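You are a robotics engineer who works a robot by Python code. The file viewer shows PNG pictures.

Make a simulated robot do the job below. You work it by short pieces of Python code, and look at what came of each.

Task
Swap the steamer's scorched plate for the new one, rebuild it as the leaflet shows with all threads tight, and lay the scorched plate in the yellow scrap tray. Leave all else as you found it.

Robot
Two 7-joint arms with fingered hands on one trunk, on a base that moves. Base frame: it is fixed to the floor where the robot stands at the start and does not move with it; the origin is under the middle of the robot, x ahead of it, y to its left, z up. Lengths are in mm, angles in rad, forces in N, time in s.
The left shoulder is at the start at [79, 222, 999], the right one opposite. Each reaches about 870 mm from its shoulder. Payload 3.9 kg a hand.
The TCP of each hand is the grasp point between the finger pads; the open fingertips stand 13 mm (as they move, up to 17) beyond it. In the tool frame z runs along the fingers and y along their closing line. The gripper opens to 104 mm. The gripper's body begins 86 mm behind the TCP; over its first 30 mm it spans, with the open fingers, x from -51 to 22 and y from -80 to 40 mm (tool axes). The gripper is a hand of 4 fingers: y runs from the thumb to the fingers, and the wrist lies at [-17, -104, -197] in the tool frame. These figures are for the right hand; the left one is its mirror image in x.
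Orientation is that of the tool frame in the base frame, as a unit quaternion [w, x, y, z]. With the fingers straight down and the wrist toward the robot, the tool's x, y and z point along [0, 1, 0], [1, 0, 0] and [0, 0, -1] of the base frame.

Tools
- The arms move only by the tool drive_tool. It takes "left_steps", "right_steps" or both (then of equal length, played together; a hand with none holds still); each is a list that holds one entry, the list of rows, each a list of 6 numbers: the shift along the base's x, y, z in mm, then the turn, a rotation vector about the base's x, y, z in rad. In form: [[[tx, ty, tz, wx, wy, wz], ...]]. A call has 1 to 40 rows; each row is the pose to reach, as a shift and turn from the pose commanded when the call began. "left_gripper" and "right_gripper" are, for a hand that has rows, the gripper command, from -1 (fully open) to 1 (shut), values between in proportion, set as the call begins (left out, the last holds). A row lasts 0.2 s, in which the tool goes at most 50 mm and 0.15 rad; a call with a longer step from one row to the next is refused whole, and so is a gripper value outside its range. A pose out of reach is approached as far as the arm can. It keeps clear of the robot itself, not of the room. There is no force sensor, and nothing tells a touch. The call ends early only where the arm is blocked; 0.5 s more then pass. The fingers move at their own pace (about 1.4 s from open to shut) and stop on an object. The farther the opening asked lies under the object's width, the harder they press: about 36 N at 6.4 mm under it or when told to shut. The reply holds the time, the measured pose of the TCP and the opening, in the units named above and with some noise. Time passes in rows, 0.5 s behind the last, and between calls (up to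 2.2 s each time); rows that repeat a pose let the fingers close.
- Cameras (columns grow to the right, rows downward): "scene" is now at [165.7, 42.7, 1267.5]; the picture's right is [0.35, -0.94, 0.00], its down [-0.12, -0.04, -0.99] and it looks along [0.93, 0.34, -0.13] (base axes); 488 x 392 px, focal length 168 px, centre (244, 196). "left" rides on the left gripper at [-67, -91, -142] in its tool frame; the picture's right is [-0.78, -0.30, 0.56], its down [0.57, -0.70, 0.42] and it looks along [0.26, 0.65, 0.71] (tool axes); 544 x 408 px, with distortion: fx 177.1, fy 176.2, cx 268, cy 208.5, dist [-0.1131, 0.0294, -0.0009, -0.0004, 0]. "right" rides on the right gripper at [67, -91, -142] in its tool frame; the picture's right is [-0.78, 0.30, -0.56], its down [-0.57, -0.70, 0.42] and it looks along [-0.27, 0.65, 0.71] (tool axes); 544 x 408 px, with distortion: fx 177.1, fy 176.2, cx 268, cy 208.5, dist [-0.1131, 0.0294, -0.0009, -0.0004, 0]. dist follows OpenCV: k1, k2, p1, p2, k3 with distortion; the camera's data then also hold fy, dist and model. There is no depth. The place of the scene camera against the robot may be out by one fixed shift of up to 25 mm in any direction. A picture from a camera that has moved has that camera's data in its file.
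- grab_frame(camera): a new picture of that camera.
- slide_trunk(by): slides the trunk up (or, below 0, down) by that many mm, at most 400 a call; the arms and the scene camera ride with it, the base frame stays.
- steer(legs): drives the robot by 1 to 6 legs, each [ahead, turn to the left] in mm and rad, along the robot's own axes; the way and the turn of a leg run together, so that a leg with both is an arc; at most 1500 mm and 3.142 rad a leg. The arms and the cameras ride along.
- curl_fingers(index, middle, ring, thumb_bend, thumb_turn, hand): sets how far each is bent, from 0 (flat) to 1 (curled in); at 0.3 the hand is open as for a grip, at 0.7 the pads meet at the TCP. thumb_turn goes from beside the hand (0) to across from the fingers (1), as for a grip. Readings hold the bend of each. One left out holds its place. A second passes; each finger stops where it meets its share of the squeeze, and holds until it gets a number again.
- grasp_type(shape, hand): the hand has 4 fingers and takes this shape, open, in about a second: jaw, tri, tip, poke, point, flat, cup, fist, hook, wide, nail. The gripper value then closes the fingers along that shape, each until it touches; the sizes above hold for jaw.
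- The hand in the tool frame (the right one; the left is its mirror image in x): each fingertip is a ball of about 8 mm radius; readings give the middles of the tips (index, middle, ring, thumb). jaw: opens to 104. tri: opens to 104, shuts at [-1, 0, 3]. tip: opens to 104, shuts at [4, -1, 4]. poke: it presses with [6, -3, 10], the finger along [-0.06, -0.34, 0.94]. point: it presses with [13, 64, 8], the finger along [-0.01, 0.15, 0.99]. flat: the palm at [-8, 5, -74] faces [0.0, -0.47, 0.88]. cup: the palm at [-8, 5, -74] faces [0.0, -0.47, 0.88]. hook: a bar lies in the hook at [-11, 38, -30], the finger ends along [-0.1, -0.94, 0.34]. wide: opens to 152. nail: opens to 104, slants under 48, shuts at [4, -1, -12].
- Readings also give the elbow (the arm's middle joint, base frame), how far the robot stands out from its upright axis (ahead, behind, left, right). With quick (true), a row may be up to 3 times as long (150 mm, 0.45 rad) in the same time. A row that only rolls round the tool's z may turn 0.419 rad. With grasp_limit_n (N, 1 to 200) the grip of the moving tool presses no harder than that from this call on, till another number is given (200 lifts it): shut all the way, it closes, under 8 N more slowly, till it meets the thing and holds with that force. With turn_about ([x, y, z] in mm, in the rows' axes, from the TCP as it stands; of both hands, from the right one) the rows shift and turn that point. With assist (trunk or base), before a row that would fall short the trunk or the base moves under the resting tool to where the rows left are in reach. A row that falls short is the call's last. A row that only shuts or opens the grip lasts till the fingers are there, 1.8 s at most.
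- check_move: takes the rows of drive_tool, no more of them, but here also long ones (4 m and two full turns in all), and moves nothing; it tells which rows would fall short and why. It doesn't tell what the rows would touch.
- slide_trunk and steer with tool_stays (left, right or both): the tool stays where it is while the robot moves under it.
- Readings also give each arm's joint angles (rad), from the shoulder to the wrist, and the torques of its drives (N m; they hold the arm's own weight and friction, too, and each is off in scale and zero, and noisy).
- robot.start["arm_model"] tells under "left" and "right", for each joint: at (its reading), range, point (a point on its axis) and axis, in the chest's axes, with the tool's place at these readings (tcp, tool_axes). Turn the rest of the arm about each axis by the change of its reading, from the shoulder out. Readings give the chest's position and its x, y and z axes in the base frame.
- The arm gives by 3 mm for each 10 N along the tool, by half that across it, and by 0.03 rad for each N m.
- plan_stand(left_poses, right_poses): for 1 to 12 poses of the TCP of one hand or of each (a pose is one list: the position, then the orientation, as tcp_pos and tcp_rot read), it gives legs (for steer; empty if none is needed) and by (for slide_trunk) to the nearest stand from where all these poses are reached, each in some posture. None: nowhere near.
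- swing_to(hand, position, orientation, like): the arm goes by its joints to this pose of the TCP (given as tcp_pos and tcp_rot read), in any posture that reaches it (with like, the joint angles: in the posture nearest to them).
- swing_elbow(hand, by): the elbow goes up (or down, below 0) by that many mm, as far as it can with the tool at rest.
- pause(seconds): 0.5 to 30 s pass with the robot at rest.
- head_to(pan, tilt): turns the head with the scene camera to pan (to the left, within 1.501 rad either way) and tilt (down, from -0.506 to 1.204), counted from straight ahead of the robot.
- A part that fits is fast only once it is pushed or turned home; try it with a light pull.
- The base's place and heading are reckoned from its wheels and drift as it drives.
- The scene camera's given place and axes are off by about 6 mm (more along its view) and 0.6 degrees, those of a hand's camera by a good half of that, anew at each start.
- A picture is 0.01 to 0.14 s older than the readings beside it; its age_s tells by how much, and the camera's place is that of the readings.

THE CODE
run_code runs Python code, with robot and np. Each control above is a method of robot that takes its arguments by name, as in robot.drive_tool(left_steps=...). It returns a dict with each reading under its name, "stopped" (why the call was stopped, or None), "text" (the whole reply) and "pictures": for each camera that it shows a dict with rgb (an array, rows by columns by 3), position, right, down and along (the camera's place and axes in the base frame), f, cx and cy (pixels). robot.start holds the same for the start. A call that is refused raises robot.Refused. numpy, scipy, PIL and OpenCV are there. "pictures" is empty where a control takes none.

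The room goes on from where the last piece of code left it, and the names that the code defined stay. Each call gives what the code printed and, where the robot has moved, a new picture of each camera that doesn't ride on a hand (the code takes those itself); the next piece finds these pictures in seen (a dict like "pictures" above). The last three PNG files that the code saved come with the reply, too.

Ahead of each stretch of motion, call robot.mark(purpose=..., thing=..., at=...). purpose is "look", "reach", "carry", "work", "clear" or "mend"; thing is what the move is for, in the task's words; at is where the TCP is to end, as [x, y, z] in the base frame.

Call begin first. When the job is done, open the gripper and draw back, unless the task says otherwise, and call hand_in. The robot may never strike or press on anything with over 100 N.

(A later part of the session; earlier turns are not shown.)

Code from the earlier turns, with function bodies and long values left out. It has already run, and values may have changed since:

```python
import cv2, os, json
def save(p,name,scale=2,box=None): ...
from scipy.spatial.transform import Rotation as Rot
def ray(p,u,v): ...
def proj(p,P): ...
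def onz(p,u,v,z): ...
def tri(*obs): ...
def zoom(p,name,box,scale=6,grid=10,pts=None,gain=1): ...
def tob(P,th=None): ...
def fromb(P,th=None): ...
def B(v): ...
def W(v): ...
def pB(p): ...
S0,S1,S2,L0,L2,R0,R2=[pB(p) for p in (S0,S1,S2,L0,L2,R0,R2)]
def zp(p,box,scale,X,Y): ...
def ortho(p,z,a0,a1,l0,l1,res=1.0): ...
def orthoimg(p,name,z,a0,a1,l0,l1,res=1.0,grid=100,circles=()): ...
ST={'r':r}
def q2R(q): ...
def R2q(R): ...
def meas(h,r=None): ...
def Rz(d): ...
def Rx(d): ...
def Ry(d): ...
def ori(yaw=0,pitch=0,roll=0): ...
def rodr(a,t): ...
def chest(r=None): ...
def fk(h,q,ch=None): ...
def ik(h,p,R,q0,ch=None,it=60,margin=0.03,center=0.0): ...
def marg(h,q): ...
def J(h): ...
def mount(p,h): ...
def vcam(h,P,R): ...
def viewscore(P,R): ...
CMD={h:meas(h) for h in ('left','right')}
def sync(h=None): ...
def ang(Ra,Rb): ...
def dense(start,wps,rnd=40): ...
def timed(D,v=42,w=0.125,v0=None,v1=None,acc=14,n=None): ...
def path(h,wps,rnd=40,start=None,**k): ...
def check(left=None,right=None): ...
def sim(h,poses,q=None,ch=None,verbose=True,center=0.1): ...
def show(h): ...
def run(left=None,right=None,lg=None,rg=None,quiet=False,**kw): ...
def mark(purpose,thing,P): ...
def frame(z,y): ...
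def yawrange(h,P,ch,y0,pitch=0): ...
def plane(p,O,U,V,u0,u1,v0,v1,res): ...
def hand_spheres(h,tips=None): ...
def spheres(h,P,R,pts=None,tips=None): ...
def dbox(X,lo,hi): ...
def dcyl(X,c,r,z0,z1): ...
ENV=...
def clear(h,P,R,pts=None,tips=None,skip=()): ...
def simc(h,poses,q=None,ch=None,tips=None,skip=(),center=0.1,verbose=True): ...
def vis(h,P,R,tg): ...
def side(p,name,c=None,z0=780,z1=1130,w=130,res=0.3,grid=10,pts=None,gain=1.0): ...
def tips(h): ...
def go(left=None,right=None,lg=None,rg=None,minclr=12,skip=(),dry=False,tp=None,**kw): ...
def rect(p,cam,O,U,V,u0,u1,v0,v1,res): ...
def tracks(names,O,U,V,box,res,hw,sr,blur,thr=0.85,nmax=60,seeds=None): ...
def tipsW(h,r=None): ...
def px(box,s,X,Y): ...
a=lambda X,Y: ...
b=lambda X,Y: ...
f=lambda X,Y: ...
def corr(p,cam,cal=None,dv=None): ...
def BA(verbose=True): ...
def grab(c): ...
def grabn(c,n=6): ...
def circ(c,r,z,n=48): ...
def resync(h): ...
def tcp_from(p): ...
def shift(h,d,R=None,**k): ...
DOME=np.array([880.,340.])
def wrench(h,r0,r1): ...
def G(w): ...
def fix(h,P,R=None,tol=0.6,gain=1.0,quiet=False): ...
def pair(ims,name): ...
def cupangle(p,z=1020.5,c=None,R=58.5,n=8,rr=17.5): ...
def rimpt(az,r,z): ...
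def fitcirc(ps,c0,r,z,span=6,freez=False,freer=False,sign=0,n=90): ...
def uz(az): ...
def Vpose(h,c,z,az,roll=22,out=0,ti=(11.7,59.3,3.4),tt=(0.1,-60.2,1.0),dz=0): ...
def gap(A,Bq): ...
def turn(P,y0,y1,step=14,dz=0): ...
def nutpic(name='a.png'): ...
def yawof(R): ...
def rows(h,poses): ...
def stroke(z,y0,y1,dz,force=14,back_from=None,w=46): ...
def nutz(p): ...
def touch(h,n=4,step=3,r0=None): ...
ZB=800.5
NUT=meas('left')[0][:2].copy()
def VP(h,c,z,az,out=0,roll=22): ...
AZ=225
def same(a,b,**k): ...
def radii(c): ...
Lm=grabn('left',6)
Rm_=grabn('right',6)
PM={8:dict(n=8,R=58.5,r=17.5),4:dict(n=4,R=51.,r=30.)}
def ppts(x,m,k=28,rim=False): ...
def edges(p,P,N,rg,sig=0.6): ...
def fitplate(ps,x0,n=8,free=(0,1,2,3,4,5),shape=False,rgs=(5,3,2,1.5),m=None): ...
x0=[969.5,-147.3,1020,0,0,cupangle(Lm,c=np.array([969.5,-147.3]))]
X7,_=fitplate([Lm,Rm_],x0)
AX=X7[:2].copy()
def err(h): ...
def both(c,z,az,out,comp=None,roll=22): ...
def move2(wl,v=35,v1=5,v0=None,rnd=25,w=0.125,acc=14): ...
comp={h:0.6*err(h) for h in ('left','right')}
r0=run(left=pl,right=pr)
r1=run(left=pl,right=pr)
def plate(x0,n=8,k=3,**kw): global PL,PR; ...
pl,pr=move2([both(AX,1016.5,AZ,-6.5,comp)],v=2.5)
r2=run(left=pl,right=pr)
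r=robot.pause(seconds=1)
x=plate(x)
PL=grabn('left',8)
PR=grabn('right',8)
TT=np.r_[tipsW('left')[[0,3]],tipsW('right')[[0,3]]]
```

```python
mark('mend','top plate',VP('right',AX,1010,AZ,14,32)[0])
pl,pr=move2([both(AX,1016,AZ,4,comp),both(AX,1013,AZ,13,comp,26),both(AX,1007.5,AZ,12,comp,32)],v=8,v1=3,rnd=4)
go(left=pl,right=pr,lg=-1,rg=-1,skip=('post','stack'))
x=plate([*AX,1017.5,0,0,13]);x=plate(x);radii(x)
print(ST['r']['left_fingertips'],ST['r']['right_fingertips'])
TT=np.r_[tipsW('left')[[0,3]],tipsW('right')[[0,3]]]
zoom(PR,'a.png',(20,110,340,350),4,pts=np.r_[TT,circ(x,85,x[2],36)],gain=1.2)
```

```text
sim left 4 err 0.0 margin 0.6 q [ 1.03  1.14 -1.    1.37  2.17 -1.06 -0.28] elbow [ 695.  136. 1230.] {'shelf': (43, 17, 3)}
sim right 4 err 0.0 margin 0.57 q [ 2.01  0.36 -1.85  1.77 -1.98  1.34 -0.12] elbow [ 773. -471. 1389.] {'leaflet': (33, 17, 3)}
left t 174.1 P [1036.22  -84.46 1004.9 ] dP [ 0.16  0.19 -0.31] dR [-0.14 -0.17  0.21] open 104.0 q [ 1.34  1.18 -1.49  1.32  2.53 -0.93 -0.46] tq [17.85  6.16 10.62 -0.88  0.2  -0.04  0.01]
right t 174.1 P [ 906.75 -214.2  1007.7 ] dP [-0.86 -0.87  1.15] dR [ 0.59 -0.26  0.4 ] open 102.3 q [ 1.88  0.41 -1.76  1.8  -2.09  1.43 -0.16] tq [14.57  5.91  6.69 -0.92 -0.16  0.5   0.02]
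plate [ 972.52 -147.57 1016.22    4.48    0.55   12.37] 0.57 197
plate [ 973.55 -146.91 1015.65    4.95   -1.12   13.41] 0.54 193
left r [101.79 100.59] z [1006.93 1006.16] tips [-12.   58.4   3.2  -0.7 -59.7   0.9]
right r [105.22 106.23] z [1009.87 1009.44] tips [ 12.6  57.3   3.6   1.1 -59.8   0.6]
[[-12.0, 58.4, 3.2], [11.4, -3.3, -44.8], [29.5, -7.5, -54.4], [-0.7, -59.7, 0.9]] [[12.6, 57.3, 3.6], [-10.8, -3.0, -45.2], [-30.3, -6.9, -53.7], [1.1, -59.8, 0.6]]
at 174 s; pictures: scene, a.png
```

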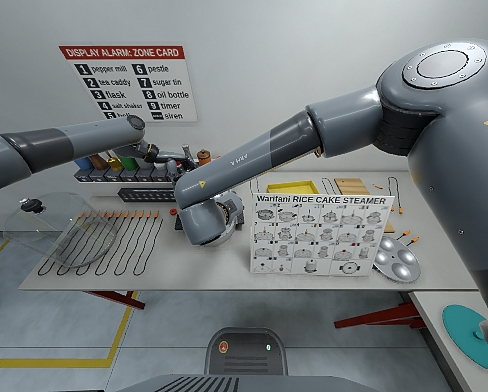

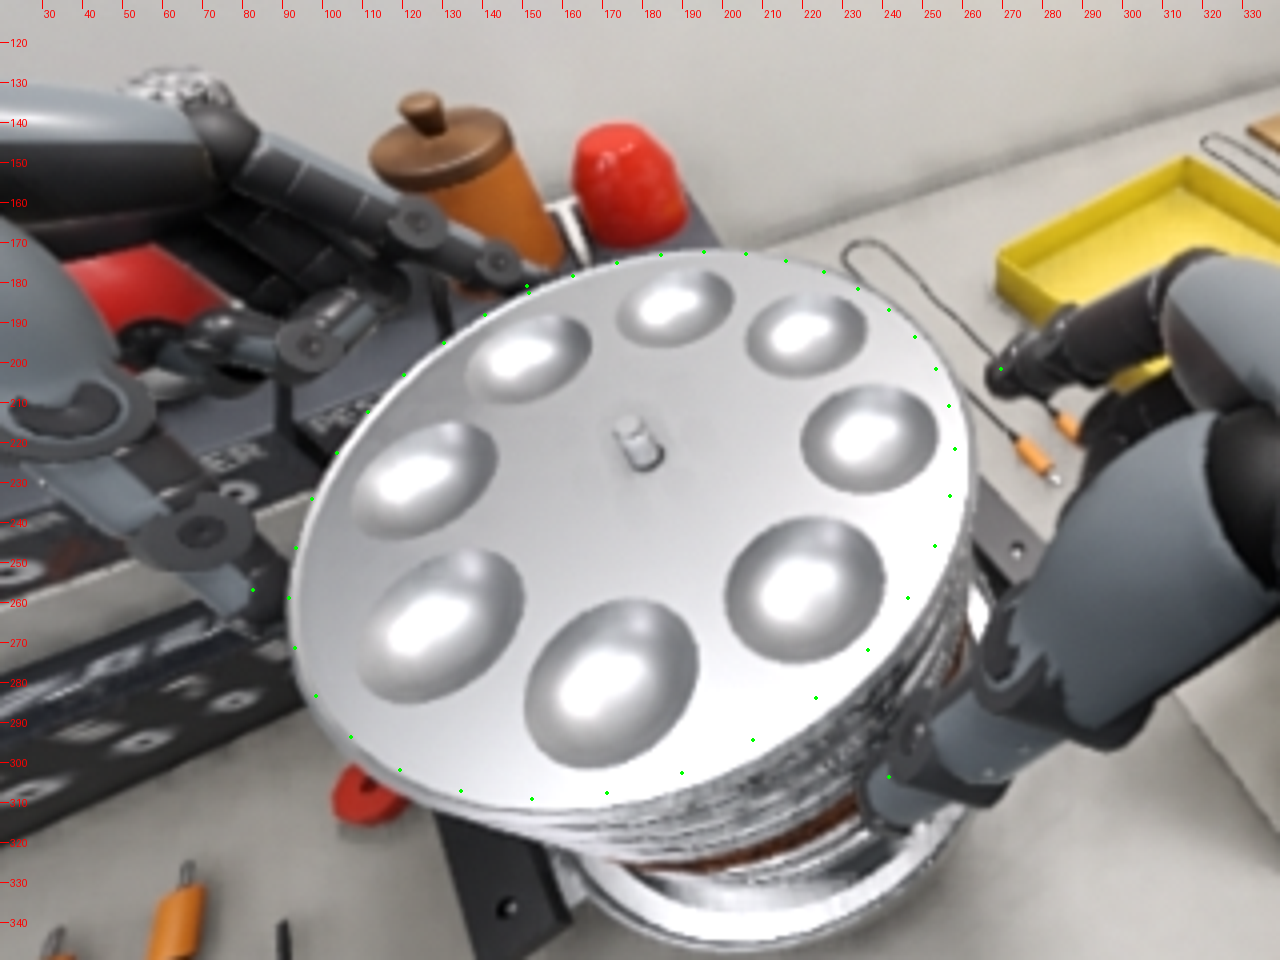

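```python
def escore(ps,gs,x,m):
    P,N=ppts(x,m,20 if m['n']==8 else 36);s=0
    for p,g in zip(ps,gs):
        v=[cv2.remap(g,*proj(p,P+N*d).astype(np.float32).T[:,None,:],cv2.INTER_LINEAR)[0] for d in (-1.8,1.8)]
        s+=np.minimum(np.abs(v[1]-v[0]),25).mean()
    return s
def findplate(ps,x0,n=8,span=6,dang=None,zs=(0,),tilts=((0,0),),top=5,**kw):
    m=PM[n];gs=[cv2.GaussianBlur(np.asarray(p['rgb'],np.float32).mean(2),(0,0),1.0) for p in ps];x0=np.array(x0,float);C=[]
    angs=np.arange(-180/n,180/n,2.5) if dang is None else np.arange(-dang,dang+.1,2.5)
    for i in np.arange(-span,span+.1,3):
        for j in np.arange(-span,span+.1,3):
            for dz in zs:
                for t in tilts:
                    for a in angs:
                        x=x0+[i,j,dz,t[0],t[1],a];C.append((escore(ps,gs,x,m),x))
    C.sort(key=lambda c:-c[0]);out=[]
    for s,x in C[:top]:
        x,i=fitplate(ps,x,n,**kw);x,i=fitplate(ps,x,n,rgs=(3,1.5),**kw);out.append((escore(ps,gs,x,m),x,i))
    out.sort(key=lambda c:-c[0]);return out[0][1],dict(out[0][2],score=round(float(out[0][0]),1))
def plate(x0,n=8,k=3,wide=False,**kw):
    global PL,PR
    PL=grabn('left',k);PR=grabn('right',k);x,i=fitplate([PL,PR],x0,n)
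    if wide or i['med']>0.36 or i['n']<330: x,i=findplate([PL,PR],x0,n,**kw)
    print('plate',x,i['med'],i['n']);return x
x=plate([*AX,1017.5,0,0,13],wide=True);radii(x)
for p in (PL,PR):print(fitplate([p],x))
```

```text
plate [ 968.95 -148.81 1016.84   -0.19   -0.28   21.21] 0.27 430
left r [106.65 103.28] z [1006.93 1006.16] tips [-12.   58.4   3.2  -0.7 -59.7   0.9]
right r [102.55 101.35] z [1009.87 1009.44] tips [ 12.6  57.3   3.6   1.1 -59.8   0.6]
(array([ 969.  , -148.19, 1017.26,   -0.13,    0.13,   21.07]), {'med': 0.25, 'n': 217, 'R': 58.5, 'r': 18.2})
(array([ 968.41, -149.11, 1017.77,    0.01,   -0.13,   21.36]), {'med': 0.19, 'n': 211, 'R': 58.5, 'r': 18.2})
at 174 s; pictures: none, as the robot has not moved
```

```python
AX=x[:2].copy();ROLL=32
VT={h:tips(h) for h in ('left','right')}
def both(c,z,az,out,comp=None,roll=None):
    roll=ROLL if roll is None else roll
    return {h:(VP(h,c,z,az,out,roll)[0]-(comp[h] if comp else 0),VP(h,c,z,az,out,roll)[1]) for h in ('left','right')}
comp={h:err(h) for h in ('left','right')}
mark('reach','top plate',VP('right',AX,1007.5,AZ,-7,32)[0])
pl,pr=move2([both(AX,1007.3,AZ,-7,comp)],v=7,v1=3);r0=run(left=pl,right=pr);x=plate(x);radii(x)
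mark('carry','top plate',VP('right',AX,1017,AZ,-7,32)[0])
pl,pr=move2([both(AX,1016.3,AZ,-7.5,comp)],v=4,v1=3);r1=run(left=pl,right=pr)
def seat(x):
    "height of the plate's top over each tip's centre, and the tips' radii"
    Rm=Rx(x[3])@Ry(x[4]);o=[]
    for h in ('left','right'):
        T=(tipsW(h)[[0,3]]-x[:3])@Rm;o+=[(round(float(np.hypot(*t[:2])),1),round(float(-t[2]),1)) for t in T]
    print('Li Lt Ri Rt (r,depth)',o);return np.array(o)
x=plate(x+[0,0,7,0,0,0],wide=True,zs=(-4,0,4),dang=3);seat(x);x=plate(x);seat(x)
TT=np.r_[tipsW('left')[[0,3]],tipsW('right')[[0,3]]]
zoom(PR,'a.png',(20,110,340,350),4,pts=np.r_[TT,circ(x,85,x[2],36)],gain=1.2)
```

```text
left t 175.3 P [1020.78  -97.73 1005.9 ] dP [ 1.71  0.99 -0.07] dR [-0.17  0.05  0.22] open 104.0 q [ 1.29  1.22 -1.43  1.44  2.45 -0.9  -0.39] tq [17.81  4.97 11.3   0.59  0.84 -0.15  0.08]
right t 175.3 P [ 916.71 -200.17 1004.6 ] dP [-2.54 -0.93  0.34] dR [0.33 0.1  0.29] open 102.4 q [ 1.87  0.36 -1.75  1.72 -2.08  1.41 -0.2 ] tq [14.72  5.55  7.29 -1.2  -0.73  0.04  0.04]
plate [ 969.15 -148.54 1018.99    0.19   -0.3    24.2 ] 0.26 438
left r [89.29 89.32] z [1007.64 1006.52] tips [-12.   58.4   3.2   0.8 -60.1   1.1]
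right r [88.09 89.83] z [1006.45 1006.81] tips [ 11.9  56.6   2.9   1.1 -59.8   0.6]
left t 176.4 P [1020.27  -97.17 1014.9 ] dP [ 1.55  1.91 -0.07] dR [-0.23 -0.19  0.29] open 97.5 q [ 1.3   1.24 -1.42  1.45  2.45 -0.9  -0.38] tq [18.18  4.61 11.58  1.32  1.12 -0.33  0.1 ]
right t 176.4 P [ 919.92 -198.45 1012.7 ] dP [ 0.31  0.43 -0.56] dR [0.44 0.11 0.31] open 99.2 q [ 1.88  0.38 -1.74  1.72 -2.07  1.41 -0.21] tq [15.78  5.6   7.83 -1.91 -0.79  0.22  0.05]
plate [ 969.39 -149.34 1025.87    0.22   -0.39   24.95] 0.4 420
Li Lt Ri Rt (r,depth) [(88.6, 9.6), (90.5, 10.1), (87.3, 11.6), (88.3, 10.6)]
plate [ 969.42 -149.38 1025.85    0.2    -0.39   24.93] 0.38 414
Li Lt Ri Rt (r,depth) [(88.6, 9.6), (90.6, 10.0), (87.3, 11.6), (88.3, 10.6)]
at 176 s; pictures: scene, a.png
```

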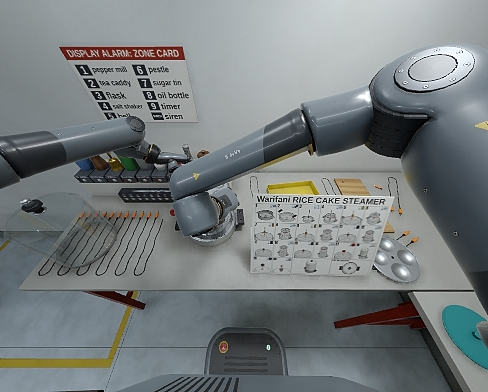

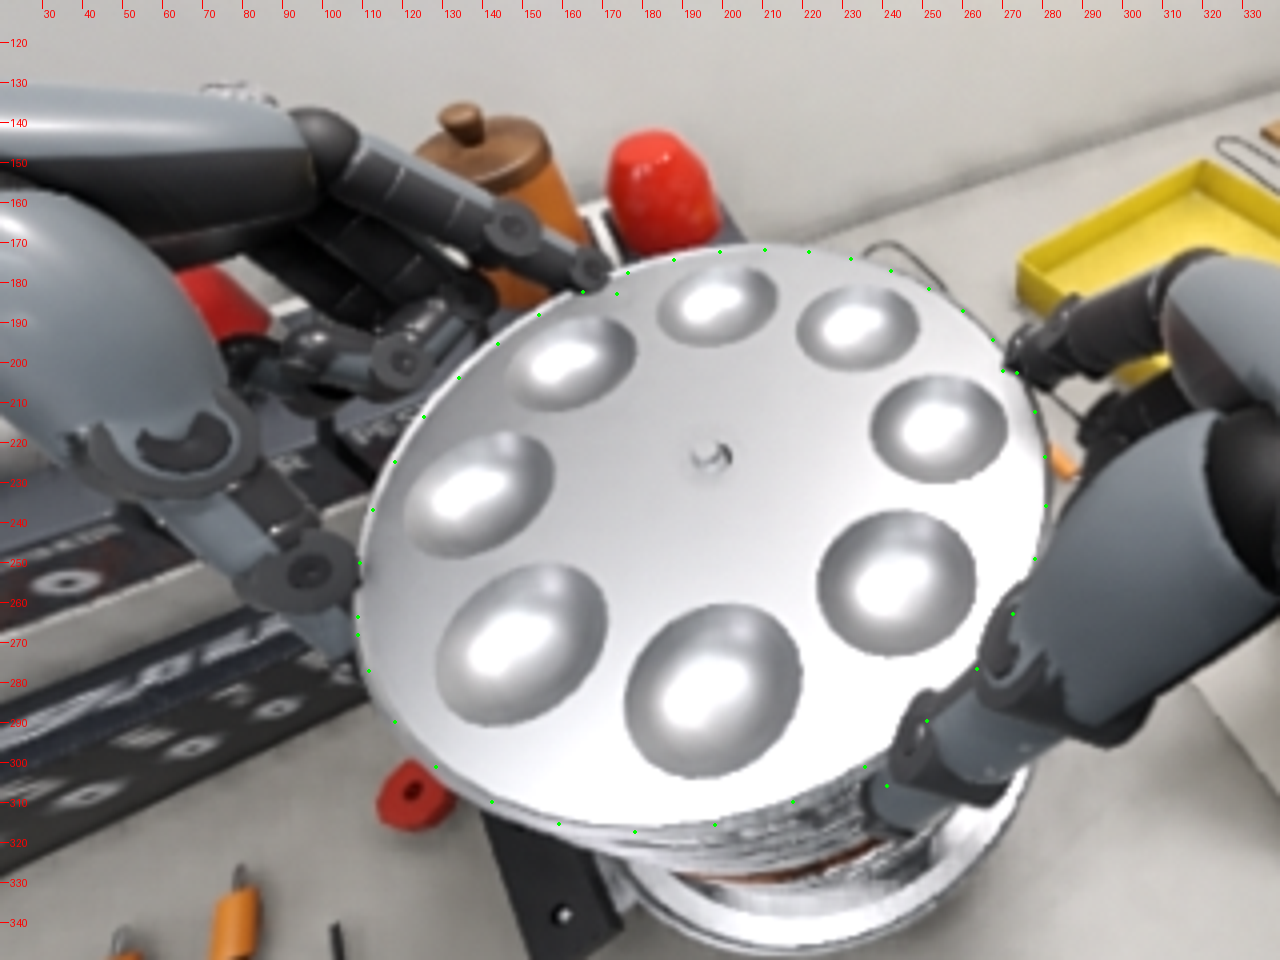

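```python
x=plate(x);seat(x);X7=x.copy();print(ST['r']['clock'])
AX=np.array([969.3,-148.5])
def hand_spheres(h,tips=None):
    tips=np.array(tips if tips is not None else [[12,59,3],[-11,60,4],[-35,60,0],[0,-60,1]],float)
    S=[]
    for t,m in zip(tips,[(10,40,-85),(-12,40,-85),(-35,40,-85),(0,-40,-85)]):
        m=np.array(m,float)
        if t[2]<-25:
            k=np.array([m[0],32,-35.]);pts=[t,(t+k)/2+[0,0,6],k,k+(m-k)/3,k+(m-k)*2/3,m]
            for p_,r_ in zip(pts,(8,9,10,10,11,13)):S.append(np.r_[p_,r_])
        else:
            for f in (0,.2,.4,.6,.8,1): S.append(np.r_[t+(m-t)*f,8+5*f+(3 if m[1]<0 and f>0 else 0)])
    for x in (-28,0):
        for y,z in ((20,-100),(-15,-105),(-45,-115)): S.append([x,y,z,25])
    S+=[[-17,-72,-152,42],[-17,-104,-197,48],[70,-99,-150,36],[35,-85,-150,18],[50,-115,-185,18]]
    S=np.array(S,float)
    if h=='left':S[:,0]*=-1
    return S
def spot(c,z,az,roll=32,outs=(-7,8),verbose=True,ch=None,skip=('bench','post')):
    o=[];worst=99
    for h in ('right','left'):
        b=(999,)
        for out in outs:
            P,R=VP(h,c,z,az,out,roll);q,e,pts=ik(h,P,R,J(h),ch,center=0.1)
            cl=clear(h,P,R,pts,tips=VT[h],skip=skip);k=min(cl,key=lambda k:cl[k][0])
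            if cl[k][0]<b[0]:b=(cl[k][0],k,cl[k][1],round(e),round(marg(h,q),2))
        o.append(b);worst=min(worst,b[0])
    if verbose:print(c,az,'pot gap',round(np.linalg.norm(np.array(c)-AX)-105-85),o)
    return worst
for c_ in ((780,-20),(780,-40),(775,-70)):
    for az in (210,225,245,270):spot(c_,810,az)
for c_ in ((755,-205),(755,-190),(760,-170)):
    for az in (225,240,255,270):spot(c_,810,az)
```

```text
plate [ 969.41 -149.35 1025.83    0.23   -0.43   24.97] 0.39 417
Li Lt Ri Rt (r,depth) [(88.6, 9.7), (90.6, 10.1), (87.3, 11.5), (88.3, 10.5)]
176.4
(780, -20) 210 pot gap 39 [(108, 'pot', 0, 26, 0.03), (14, 'pot', 3, 0, 0.44)]
(780, -20) 225 pot gap 39 [(85, 'pot', 0, 0, 0.03), (2, 'dome', 31, 0, 0.32)]
(780, -20) 245 pot gap 39 [(56, 'pot', 0, 0, 0.09), (32, 'dome', 31, 0, 0.17)]
(780, -20) 270 pot gap 39 [(26, 'pot', 1, 0, 0.19), (88, 'dome', 24, 0, 0.31)]
(780, -40) 210 pot gap 28 [(105, 'pot', 0, 13, 0.03), (0, 'pot', 10, 0, 0.45)]
(780, -40) 225 pot gap 28 [(82, 'pot', 0, 0, 0.03), (21, 'dome', 31, 0, 0.34)]
(780, -40) 245 pot gap 28 [(52, 'pot', 0, 0, 0.13), (47, 'dome', 31, 0, 0.19)]
(780, -40) 270 pot gap 28 [(21, 'pot', 0, 0, 0.15), (81, 'pot', 0, 0, 0.37)]
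(775, -70) 210 pot gap 20 [(108, 'pot', 0, 0, 0.03), (-14, 'pot', 16, 0, 0.48)]
(775, -70) 225 pot gap 20 [(86, 'pot', 0, 0, 0.03), (14, 'pot', 17, 0, 0.39)]
(775, -70) 245 pot gap 20 [(56, 'pot', 0, 0, 0.18), (46, 'pot', 0, 0, 0.29)]
(775, -70) 270 pot gap 20 [(22, 'pot', 0, 0, 0.1), (80, 'pot', 0, 0, 0.31)]
(755, -205) 225 pot gap 32 [(20, 'leaflet', 0, 0, 0.23), (-22, 'pot', 15, 0, 0.53)]
(755, -205) 240 pot gap 32 [(3, 'leaflet', 0, 0, 0.32), (6, 'pot', 2, 0, 0.39)]
(755, -205) 255 pot gap 32 [(-2, 'leaflet', 2, 0, 0.1), (23, 'pot', 0, 0, 0.28)]
(755, -205) 270 pot gap 32 [(-12, 'leaflet', 8, 1, 0.03), (42, 'pot', 0, 0, 0.18)]
(755, -190) 225 pot gap 28 [(30, 'leaflet', 0, 0, 0.2), (-17, 'pot', 15, 0, 0.55)]
(755, -190) 240 pot gap 28 [(18, 'leaflet', 0, 0, 0.3), (7, 'pot', 2, 0, 0.39)]
(755, -190) 255 pot gap 28 [(8, 'leaflet', 2, 0, 0.13), (25, 'pot', 0, 0, 0.29)]
(755, -190) 270 pot gap 28 [(-11, 'leaflet', 15, 0, 0.03), (44, 'pot', 0, 0, 0.18)]
(760, -170) 225 pot gap 20 [(43, 'leaflet', 0, 0, 0.18), (-11, 'pot', 16, 0, 0.54)]
(760, -170) 240 pot gap 20 [(33, 'leaflet', 1, 0, 0.28), (6, 'pot', 1, 0, 0.43)]
(760, -170) 255 pot gap 20 [(12, 'leaflet', 14, 0, 0.16), (24, 'pot', 0, 0, 0.31)]
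(760, -170) 270 pot gap 20 [(-11, 'leaflet', 16, 0, 0.03), (43, 'pot', 0, 0, 0.2)]
at 176 s; pictures: none, as the robot has not moved
```

```python
def onplane_tool(p,u,v,h,xt):
    P,R=meas(h);o,d=ray(p,u,v);o=R.T@(o-P);d=R.T@d;t=(xt-o[0])/d[0];return (o+t*d).round(0)
g=lambda X,Y:px((20,110),4,X,Y)
print('idx DIP',onplane_tool(PR,*g(590,272),'left',-19),'PIP',onplane_tool(PR,*g(512,228),'left',-20),'mid DIP',onplane_tool(PR,*g(400,362),'left',3),'mid PIP',onplane_tool(PR,*g(462,305),'left',3),'thumb IP',onplane_tool(PR,*g(310,570),'left',-11),'thumb MP',onplane_tool(PR,*g(185,440),'left',-13))
S_=spheres('left',*meas('left'),tips=tips('left'))
PR=grabn('right',4);zoom(PR,'a.png',(0,100,200,300),6,pts=S_[:24,:3],gain=1.6)
```

```text
idx DIP [-19.  52. -10.] PIP [-20.  44. -34.] mid DIP [  3.   3. -29.] mid PIP [  3.  28. -27.] thumb IP [-11. -56. -18.] thumb MP [-13. -44. -50.]
at 176 s; pictures: a.png
```

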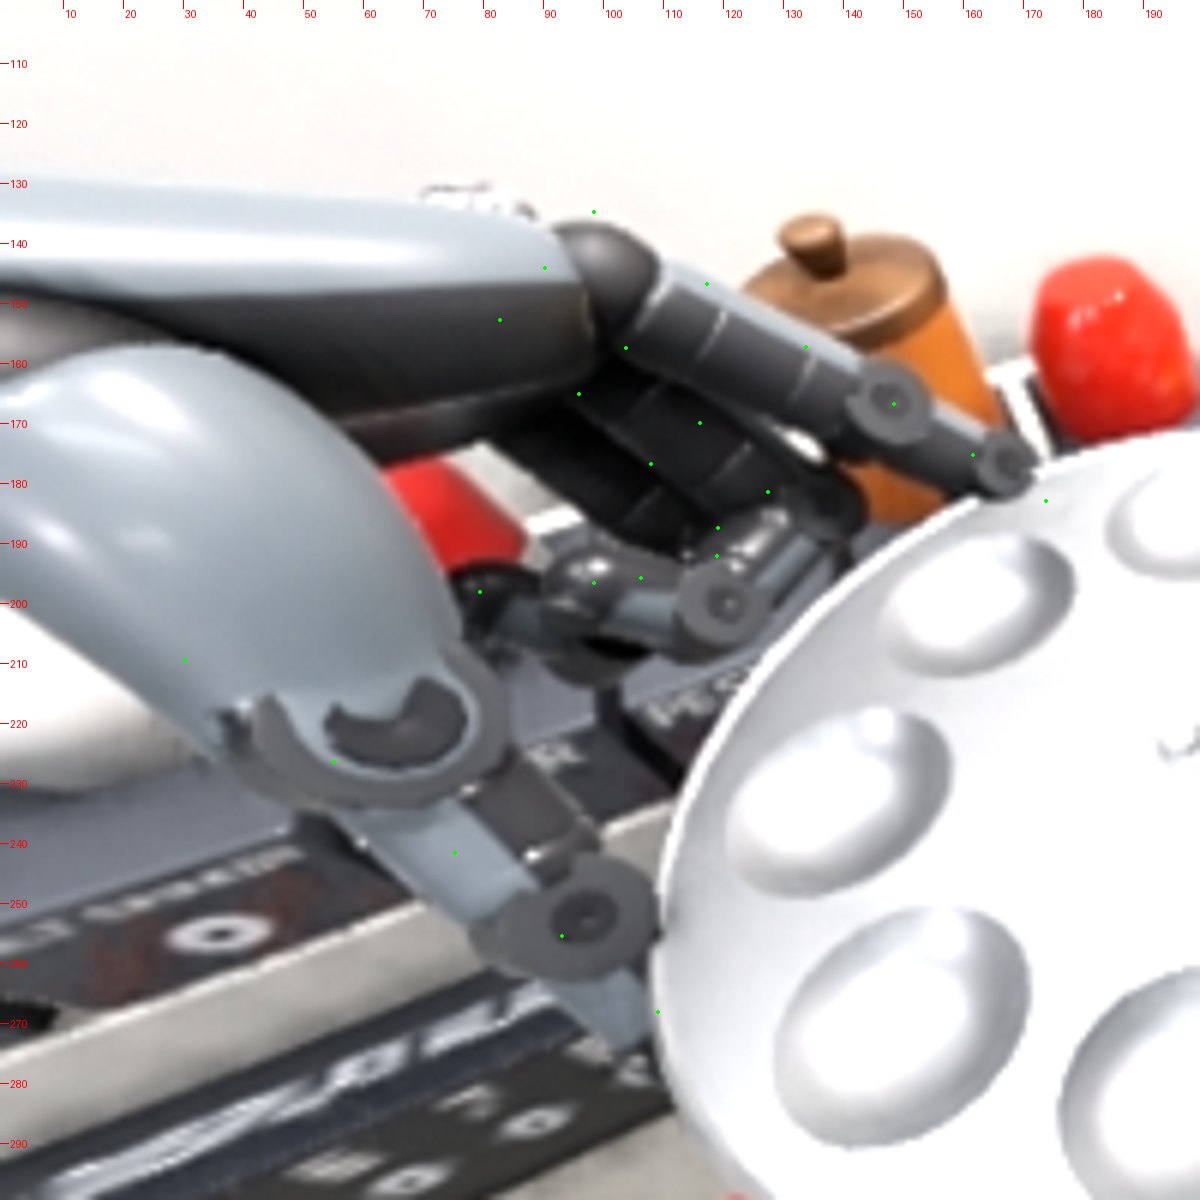

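```python
def hand_spheres(h,tips=None):
    tips=np.array(tips if tips is not None else [[12,59,3],[-11,60,4],[-35,60,0],[0,-60,1]],float)
    S=[]
    for t,m in zip(tips,[(10,38,-78),(-12,38,-78),(-33,38,-80),(0,-35,-85)]):
        m=np.array(m,float)
        if t[2]<-25:
            dz=0 if m[0]>-20 else -4
            k=np.array([m[0],28,-27.+dz]);pts=[t,np.array([m[0],3,-29.+dz]),k,k+(m-k)/3,k+(m-k)*2/3,m]
            for p_,r_ in zip(pts,(8,9,10,10,11,13)):S.append(np.r_[p_,r_])
        else:
            for f in (0,.2,.4,.6,.8,1): S.append(np.r_[t+(m-t)*f,8+5*f+(3 if m[1]<0 and f>0 else 0)])
    for x in (-28,0):
        for y,z in ((20,-100),(-15,-105),(-45,-115)): S.append([x,y,z,25])
    S+=[[-17,-72,-152,42],[-17,-104,-197,48],[70,-99,-150,36],[35,-85,-150,18],[50,-115,-185,18]]
    S=np.array(S,float)
    if h=='left':S[:,0]*=-1
    return S
SB=np.array([757.,-190.])
for az in (240,247,252):spot(tuple(SB),809,az)
ENV['towerB']=lambda X:dcyl(X,SB,85,ZB,ZB+43)
for c_ in ((785,0),(790,15),(800,10),(790,30)):
    for az in (180,190,200):spot(c_,809,az,ch=(np.array([400,-165,1255.]),np.eye(3)))
del ENV['towerB']
```

```text
(np.float64(757.0), np.float64(-190.0)) 240 pot gap 26 [(17, 'leaflet', 1, 0, 0.3), (6, 'pot', 2, 0, 0.4)]
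(np.float64(757.0), np.float64(-190.0)) 247 pot gap 26 [(13, 'leaflet', 1, 0, 0.27), (14, 'pot', 0, 0, 0.35)]
(np.float64(757.0), np.float64(-190.0)) 252 pot gap 26 [(9, 'leaflet', 2, 0, 0.18), (19, 'pot', 0, 0, 0.32)]
(785, 0) 180 pot gap 47 [(43, 'towerB', 0, 13, 0.03), (-22, 'pot', 16, 0, 0.67)]
(785, 0) 190 pot gap 47 [(30, 'towerB', 0, 0, 0.03), (-10, 'pot', 17, 0, 0.63)]
(785, 0) 200 pot gap 47 [(18, 'towerB', 0, 0, 0.03), (-7, 'dome', 38, 0, 0.6)]
(790, 15) 180 pot gap 53 [(57, 'towerB', 0, 21, 0.03), (-18, 'pot', 16, 0, 0.67)]
(790, 15) 190 pot gap 53 [(44, 'towerB', 0, 2, 0.03), (3, 'pot', 17, 0, 0.63)]
(790, 15) 200 pot gap 53 [(31, 'towerB', 0, 0, 0.03), (-17, 'dome', 38, 0, 0.59)]
(800, 10) 180 pot gap 42 [(50, 'towerB', 0, 17, 0.03), (-22, 'pot', 16, 0, 0.67)]
(800, 10) 190 pot gap 42 [(38, 'towerB', 0, 0, 0.03), (-3, 'pot', 10, 0, 0.63)]
(800, 10) 200 pot gap 42 [(25, 'towerB', 0, 0, 0.03), (-14, 'dome', 38, 0, 0.6)]
(790, 30) 180 pot gap 63 [(71, 'towerB', 0, 30, 0.03), (-8, 'pot', 17, 0, 0.66)]
(790, 30) 190 pot gap 63 [(59, 'towerB', 0, 10, 0.03), (-7, 'dome', 38, 0, 0.62)]
(790, 30) 200 pot gap 63 [(46, 'towerB', 0, 0, 0.03), (-26, 'dome', 38, 0, 0.58)]
at 176 s; pictures: none, as the robot has not moved
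```

```python
for c_ in ((775,45),(775,55),(775,65),(765,60)):
    for az in (255,262,270):spot(c_,809,az)
    ENV['towerA']=lambda X:dcyl(X,np.array(c_),85,ZB,ZB+43)
    for b_ in ((757,-190),(750,-195)):spot(b_,812,247)
    del ENV['towerA']
print(ST['r']['trunk travel left (down, up)'])
orthoimg(L2,'a.png',ZB,690,1100,-120,330,0.5,grid=50,circles=[(775,55,85),(*DOME,100)])
```

```text
(775, 45) 255 pot gap 84 [(75, 'pot', 0, 0, 0.06), (23, 'dome', 24, 0, 0.24)]
(775, 45) 262 pot gap 84 [(67, 'pot', 2, 0, 0.12), (25, 'dome', 24, 0, 0.28)]
(775, 45) 270 pot gap 84 [(47, 'pot', 17, 0, 0.19), (33, 'dome', 24, 0, 0.31)]
(757, -190) 247 pot gap 26 [(13, 'leaflet', 1, 0, 0.27), (13, 'towerA', 12, 0, 0.34)]
(750, -195) 247 pot gap 34 [(12, 'leaflet', 1, 0, 0.27), (16, 'towerA', 12, 0, 0.33)]
(775, 55) 255 pot gap 91 [(80, 'pot', 0, 0, 0.04), (13, 'dome', 24, 0, 0.24)]
(775, 55) 262 pot gap 91 [(71, 'pot', 17, 0, 0.1), (16, 'dome', 24, 0, 0.29)]
(775, 55) 270 pot gap 91 [(49, 'pot', 17, 0, 0.17), (25, 'dome', 24, 0, 0.26)]
(757, -190) 247 pot gap 26 [(13, 'leaflet', 1, 0, 0.27), (14, 'pot', 0, 0, 0.34)]
(750, -195) 247 pot gap 34 [(12, 'leaflet', 1, 0, 0.27), (17, 'towerA', 25, 0, 0.33)]
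(775, 65) 255 pot gap 99 [(86, 'pot', 1, 0, 0.03), (4, 'dome', 24, 0, 0.24)]
(775, 65) 262 pot gap 99 [(73, 'pot', 17, 0, 0.08), (7, 'dome', 24, 0, 0.29)]
(775, 65) 270 pot gap 99 [(52, 'pot', 17, 0, 0.15), (17, 'dome', 24, 0, 0.25)]
(757, -190) 247 pot gap 26 [(13, 'leaflet', 1, 0, 0.27), (14, 'pot', 0, 0, 0.34)]
(750, -195) 247 pot gap 34 [(12, 'leaflet', 1, 0, 0.27), (21, 'pot', 0, 0, 0.33)]
(765, 60) 255 pot gap 102 [(91, 'pot', 0, 0, 0.03), (13, 'dome', 24, 0, 0.19)]
(765, 60) 262 pot gap 102 [(81, 'pot', 17, 0, 0.08), (17, 'dome', 24, 0, 0.24)]
(765, 60) 270 pot gap 102 [(60, 'pot', 17, 0, 0.15), (28, 'dome', 24, 0, 0.25)]
(757, -190) 247 pot gap 26 [(13, 'leaflet', 1, 0, 0.27), (14, 'pot', 0, 0, 0.34)]
(750, -195) 247 pot gap 34 [(12, 'leaflet', 1, 0, 0.27), (20, 'towerA', 25, 0, 0.33)]
[-709.0, 231.0]
at 176 s; pictures: a.png
```

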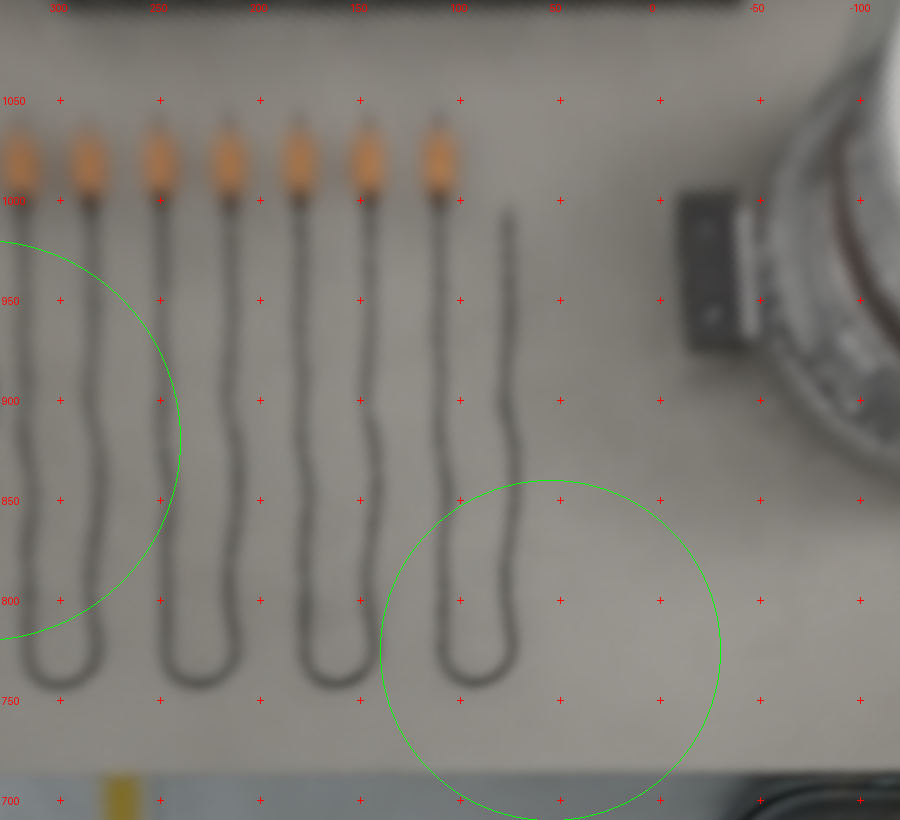

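```python
SA=np.array([775.,52.]);AZA=268;SB=np.array([754.,-192.]);AZB=247
mark('mend','top plate',VP('right',AX,1007.3,AZ,20,32)[0])
pl,pr=move2([both(AX,1007.3,AZ,-7.5,comp),both(AX,1007.3,AZ,22,comp)],v=9,v0=4,v1=9,rnd=3);run(left=pl,right=pr,quiet=True)
x=plate([*AX,1017,0,0,25],wide=True,dang=5)
# left hand to the nut
RNUT=ori(-45)
ps=path('left',[((1060,-20,1000),ori(-45,0,12)),((*NUT,900),RNUT),((*NUT,850),RNUT)],rnd=40,v1=6)
mark('reach','red nut',(*NUT,816))
go(left=ps,lg=G(50),skip=('post',))
print(ST['r']['left_fingertips'])
Ln=grabn('left',4);zoom(Ln,'b.png',(220,180,360,320),6,pts=np.r_[circ(NUT,15,ZB+17.5,12),tipsW('left')],gain=1.3)
orthoimg(Ln,'a.png',ZB+17.5,NUT[0]-30,NUT[0]+30,NUT[1]-30,NUT[1]+30,0.12,grid=10);
```

```text
plate [ 968.49 -149.37 1018.55    0.05   -0.01   24.82] 0.25 426
sim left 12 err 0.0 margin 0.58 q [ 0.66  1.15 -0.93  1.44  1.7  -0.7  -0.62] elbow [ 642.  158. 1177.] {'bench': (37, 0, 11), 'shelf': (24, 14, 11), 'pot': (50, 0, 11), 'stack': (17, 0, 0)}
left t 180.6 P [1029.33   33.89  850.3 ] dP [-0.83 -0.61  0.3 ] dR [-0.19 -0.27  0.16] open 47.8 q [ 1.09  1.24 -1.55  1.44  2.15 -0.47 -0.78] tq [16.55  8.93  9.35 -0.29 -0.6   0.27  0.1 ]
[[-10.2, 30.0, 3.8], [10.7, -2.7, -46.4], [29.5, -7.5, -54.4], [-0.7, -33.1, 2.4]]
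at 181 s; pictures: scene, b.png, a.png
```

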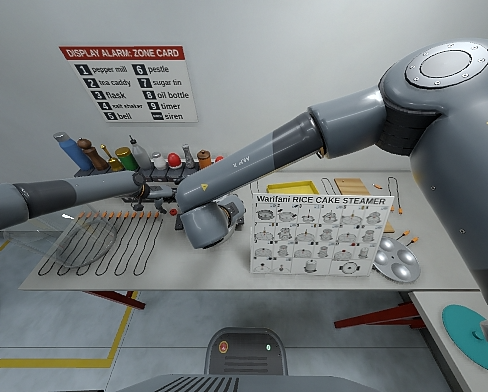

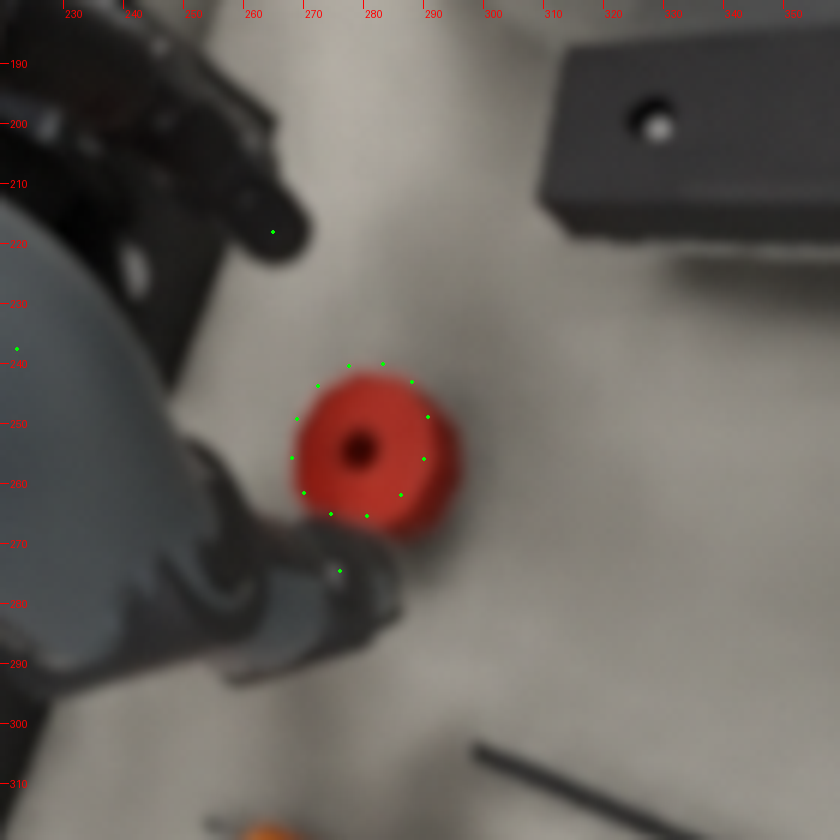

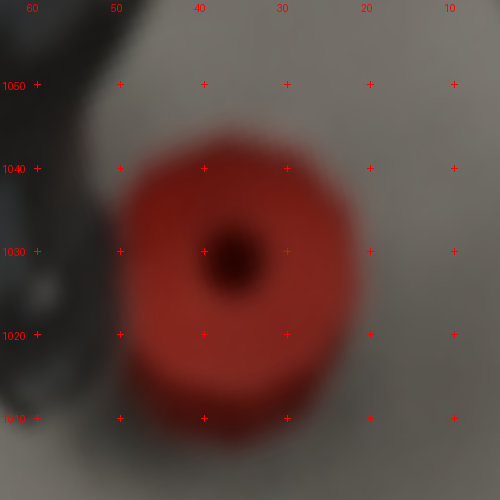

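```python
PIN=np.array([-4.6,-1.3,0])
def pinchpose(c,z,yaw,pitch=0):
    R=ori(yaw,pitch);return np.r_[c[:2],z]-R@PIN,R
P,R=pinchpose((1028.7,36.3),816.6,-45)
run(left=path('left',[(P-err('left')*0.6,R)],v=14,v1=4))
r0=run(lg=1,grasp_limit_n=8);print(r0['left_fingertips'])
mark('carry','red nut',(*SA,816))
P2,R2_=pinchpose(SA,819,-10)
ps=path('left',[((*CMD['left'][0][:2],875),R,25),((P2[0],P2[1],875),R2_,35),(P2,R2_)],v1=4)
go(left=ps,skip=('post','bench'))
print(ST['r']['left_fingertips'])
Ln=grabn('left',4);zoom(Ln,'b.png',(220,180,360,320),6,pts=np.r_[circ(SA,15,meas('left')[0][2]+1.4,12),tipsW('left')],gain=1.3)
```

```text
left t 181.8 P [1032.08   38.68  815.9 ] dP [-1.29 -0.32 -0.52] dR [-0.19 -0.27  0.16] open 47.8 q [ 1.    1.16 -1.48  1.31  2.18 -0.49 -0.88] tq [17.16  9.68  9.14 -0.01 -0.53  0.24  0.1 ]
left t 183.5 P [1032.03   38.81  816.1 ] dP [-1.34 -0.19 -0.32] dR [-0.05 -0.36  0.25] open 25.8 q [ 1.    1.16 -1.48  1.31  2.18 -0.49 -0.88] tq [16.72  8.59  9.4  -0.53 -0.42  0.16  0.09]
[[-7.8, 18.4, 4.2], [11.2, -2.7, -51.0], [30.0, -7.1, -58.9], [-0.2, -22.4, 3.0]]
sim left 11 err 0.0 margin 0.37 q [-0.36  1.68 -0.72  2.08 -0.48 -0.29  1.87] elbow [ 475.  212. 1268.] {'shelf': (14, 14, 0), 'pot': (26, 0, 2), 'stack': (64, 5, 3)}
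left t 186.5 P [777.24  56.1  819.2 ] dP [ 0.16 -0.21  0.2 ] dR [ 0.15 -0.05  0.23] open 26.5 q [ 0.11  1.79 -1.22  2.07 -0.73 -0.3   2.22] tq [ 5.36 12.34  6.46  2.73  0.04 -0.54  0.05]
[[-7.8, 18.4, 4.2], [10.5, -1.9, -58.5], [29.9, -5.1, -63.9], [-0.2, -22.4, 3.0]]
at 187 s; pictures: scene, b.png
```

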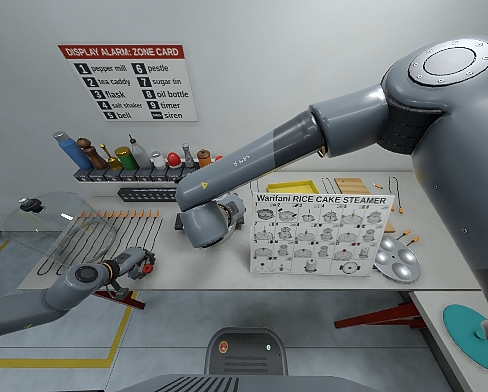

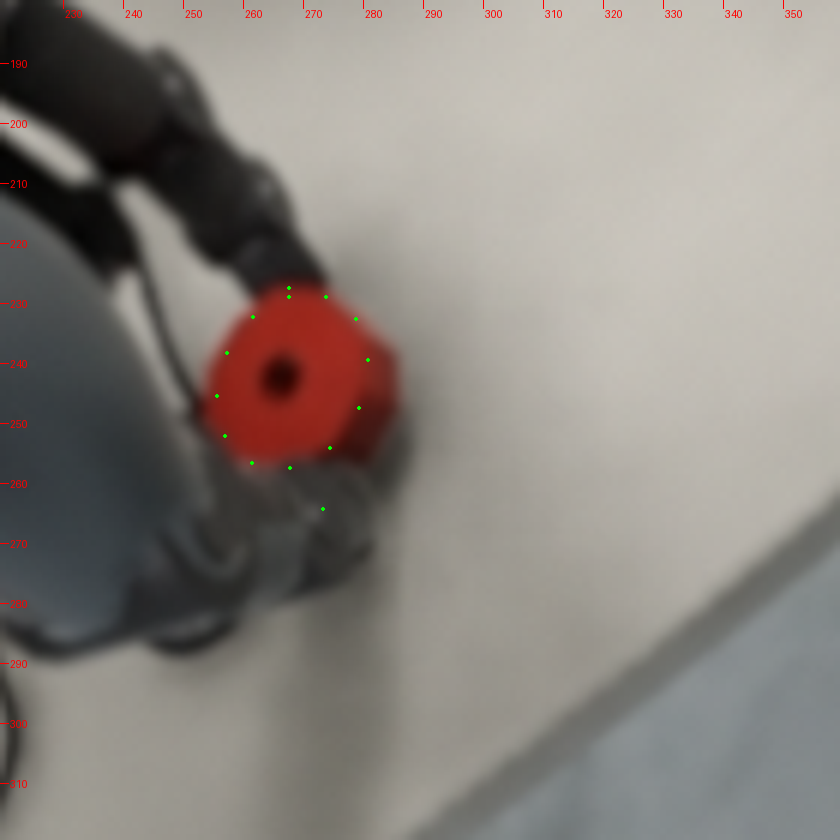

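```python
r0=ST['r'];r1=run(left=shift('left',(0,0,-4),v=2.5));print(wrench('left',r0,r1))
mark('clear','red nut',(*SA,880))
P0,R_=CMD['left']
run(left=[(P0+[0,0,.5],R_),(P0+[0,0,1],R_)],lg=G(48),quiet=True)
run(left=path('left',[(P0+[0,0,45],R_)],v1=20))
Ln=grabn('left',4)
def blob(p,c,z,r=20,res=0.25,kind='hole',rr=4.2):
    "centre of a dark hole of radius rr near c at height z"
    im=ortho(p,z,c[0]-r,c[0]+r,c[1]-r,c[1]+r,res).astype(np.float32).mean(2)
    k=int((rr+3)/res);yy,xx=np.mgrid[-k:k+1,-k:k+1]*res;d=np.hypot(xx,yy)
    a=(d<rr*0.9)*1.;b=((d>rr*1.15)&(d<rr+3))*1.;K=(b/b.sum()-a/a.sum()).astype(np.float32)
    s=cv2.filter2D(im,-1,K);s[:k]=s[-k:]=-99;s[:,:k]=s[:,-k:]=-99;j,i=np.unravel_index(s.argmax(),s.shape)
    return np.array([c[0]+r-j*res,c[1]+r-i*res]),round(float(s.max()),1)
print(blob(Ln,SA,ZB+17.5,r=14))
orthoimg(Ln,'a.png',ZB+17.5,SA[0]-30,SA[0]+30,SA[1]-30,SA[1]+30,0.12,grid=10);
# way back and the whole carry, tested
Dl=[((860,20,990),ori(-30,0,15)),VP('left',AX,1012,AZ,45,32),VP('left',AX,1008,AZ,14,32)]
ps=path('left',Dl,rnd=50,v1=6);go(left=ps,dry=True,skip=('post',))
```

```text
left t 187.2 P [777.34  57.04 816.1 ] dP [0.26 0.74 1.1 ] dR [ 0.15 -0.05  0.32] open 26.5 q [ 0.11  1.77 -1.22  2.06 -0.73 -0.3   2.22] tq [ 4.46 12.21  6.35  2.54 -0.05 -0.46  0.04]
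(array([-0.4,  0.1, -1. ]), array([-0.9 , -0.13, -0.11, -0.19, -0.09,  0.08, -0.01]))
left t 189.8 P [776.99  55.55 859.8 ] dP [-0.09 -0.75 -0.2 ] dR [ 0.21 -0.15  0.32] open 47.6 q [ 0.11  1.93 -1.18  2.17 -0.72 -0.27  2.28] tq [ 5.43 10.87  6.42  1.56 -0.13 -0.43  0.1 ]
(array([775.  ,  51.75]), 29.8)
sim left 13 err 67.7 margin 0.01 q [-1.14  2.56  0.5   1.58  0.44  0.61  1.83] elbow [ 656.  106. 1384.] {'bench': (62, 0, 0), 'shelf': (36, 17, 11), 'stack': (-4, 0, 12)}
TOO CLOSE left -4
dry NOT ok
at 190 s; pictures: scene, a.png
```

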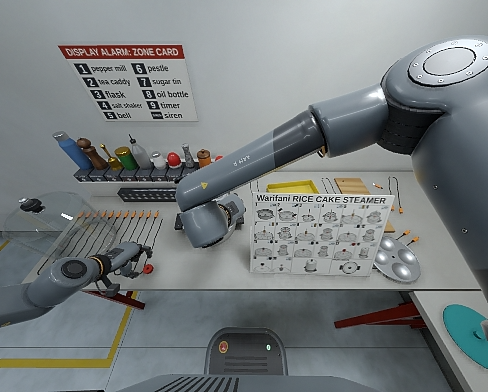

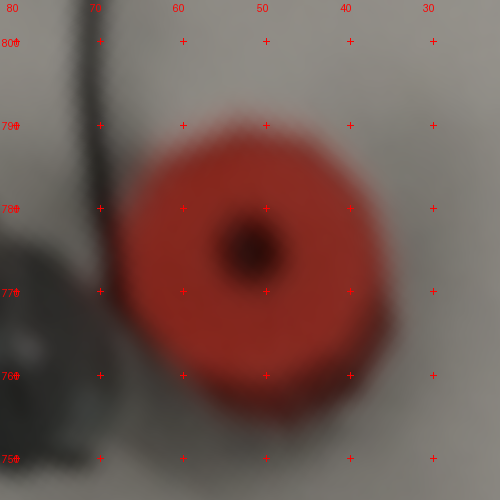

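```python
rr_=robot.check_move(left_steps=rows('left',ps));print({k:v for k,v in rr_.items() if k not in('pictures',)})
def simj(h,poses,q=None,ch=None,sub=4):
    "least-motion joint path"
    q=J(h) if q is None else q;Q=[];prev=fk(h,q,ch)[:2];worst=0
    for P,R in poses:
        for k in range(1,sub+1):
            f=k/sub;Pi=prev[0]+(P-prev[0])*f;Ri=Rot.from_rotvec(f*Rot.from_matrix(R@prev[1].T).as_rotvec()).as_matrix()@prev[1]
            q,e,pts=ik(h,Pi,Ri,q,ch,margin=0.01);worst=max(worst,e)
        Q.append(q);prev=(P,R)
    return np.array(Q),worst
Q,e=simj('left',ps);print(e);print(Q)
carry=[both(AX,1008,AZ,-7.5),both(AX,1062,AZ,-7.5),both((860,-50),1062,245,-7.5),both(SA,950,AZA,-7.5),both(SA,810,AZA,-7.5)]
for h,q0 in (('left',np.array([1.29,1.22,-1.43,1.44,2.45,-0.9,-0.39])),('right',J('right'))):
    pp=timed(dense(carry[0][h],[c_[h] for c_ in carry[1:]],50),v=40);Q,e=simj(h,pp,q0);print(h,e);print(Q)
```

```text
{'stopped': None, 'text': 'every row is in reach\nleft fingertips at the last pose, as now bent (base frame): [[1001.0, 337.0, 1007.0], [981.0, 388.0, 1040.0], [983.0, 408.0, 1037.0], [942.0, 362.0, 1005.0]]', 'every row is in reach': '', 'left fingertips at the last pose, as now bent (base frame)': [[1001.0, 337.0, 1007.0], [981.0, 388.0, 1040.0], [983.0, 408.0, 1037.0], [942.0, 362.0, 1005.0]]}
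67.7095873579852
[[ 0.13  1.96 -1.16  2.21 -0.62 -0.26  2.16]
 [ 0.13  2.   -1.1   2.28 -0.42 -0.27  1.92]
 [ 0.11  2.05 -0.98  2.35 -0.16 -0.29  1.64]
 [ 0.03  2.11 -0.78  2.4   0.1  -0.3   1.38]
 [-0.24  2.15 -0.37  2.36  0.51 -0.25  1.08]
 [-0.55  2.36 -0.04  2.21  0.76 -0.03  1.07]
 [-0.7   2.56  0.04  2.03  0.77  0.24  1.25]
 [-0.92  2.56  0.22  1.77  0.44  0.44  1.63]
 [-1.14  2.56  0.45  1.54  0.27  0.61  1.83]
 [-1.14  2.56  0.47  1.53  0.35  0.62  1.82]
 [-1.14  2.56  0.48  1.54  0.42  0.63  1.83]
 [-1.14  2.56  0.5   1.56  0.45  0.62  1.83]
 [-1.14  2.56  0.5   1.58  0.44  0.61  1.83]]
left 38.63126386234074
[[ 1.33  1.25 -1.42  1.47  2.45 -0.92 -0.35]
 [ 1.37  1.33 -1.43  1.54  2.45 -0.92 -0.3 ]
 [ 1.36  1.5  -1.45  1.71  2.45 -0.86 -0.25]
 [ 1.35  1.65 -1.47  1.85  2.46 -0.79 -0.22]
 [ 1.33  1.8  -1.49  1.96  2.47 -0.74 -0.21]
 [ 1.29  1.94 -1.52  2.05  2.49 -0.69 -0.23]
 [ 1.25  2.04 -1.56  2.11  2.52 -0.63 -0.28]
 [ 1.22  2.1  -1.63  2.13  2.57 -0.56 -0.36]
 [ 1.2   2.16 -1.72  2.14  2.65 -0.5  -0.46]
 [ 1.21  2.18 -1.83  2.11  2.75 -0.45 -0.6 ]
 [ 1.35  2.16 -2.06  2.04  2.85 -0.42 -0.75]
 [ 1.78  2.12 -2.56  1.94  2.85 -0.39 -0.84]
 [ 1.72  2.02 -2.56  1.97  2.85 -0.26 -0.81]
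 [-0.56  1.61 -0.2   1.8   2.77 -0.35 -0.81]
 [-0.49  1.56 -0.27  1.77  2.72 -0.35 -0.79]]
right 0.18682495830222126
[[ 1.9   0.39 -1.72  1.72 -2.04  1.43 -0.24]
 [ 1.95  0.42 -1.68  1.76 -2.    1.44 -0.28]
 [ 1.97  0.39 -1.64  1.79 -2.    1.43 -0.3 ]
 [ 1.99  0.34 -1.62  1.81 -2.02  1.4  -0.32]
 [ 1.99  0.27 -1.61  1.81 -2.06  1.36 -0.34]
 [ 1.97  0.19 -1.63  1.77 -2.12  1.3  -0.36]
 [ 1.94  0.11 -1.66  1.72 -2.19  1.24 -0.38]
 [ 1.91  0.02 -1.69  1.66 -2.25  1.17 -0.41]
 [ 1.86 -0.06 -1.74  1.58 -2.32  1.11 -0.4 ]
 [ 1.79 -0.13 -1.81  1.5  -2.39  1.07 -0.37]
 [ 1.72 -0.2  -1.88  1.41 -2.44  1.04 -0.34]
 [ 1.65 -0.25 -1.93  1.34 -2.48  1.02 -0.32]
 [ 1.62 -0.28 -1.96  1.29 -2.5   1.   -0.31]]
at 190 s; pictures: scene
```

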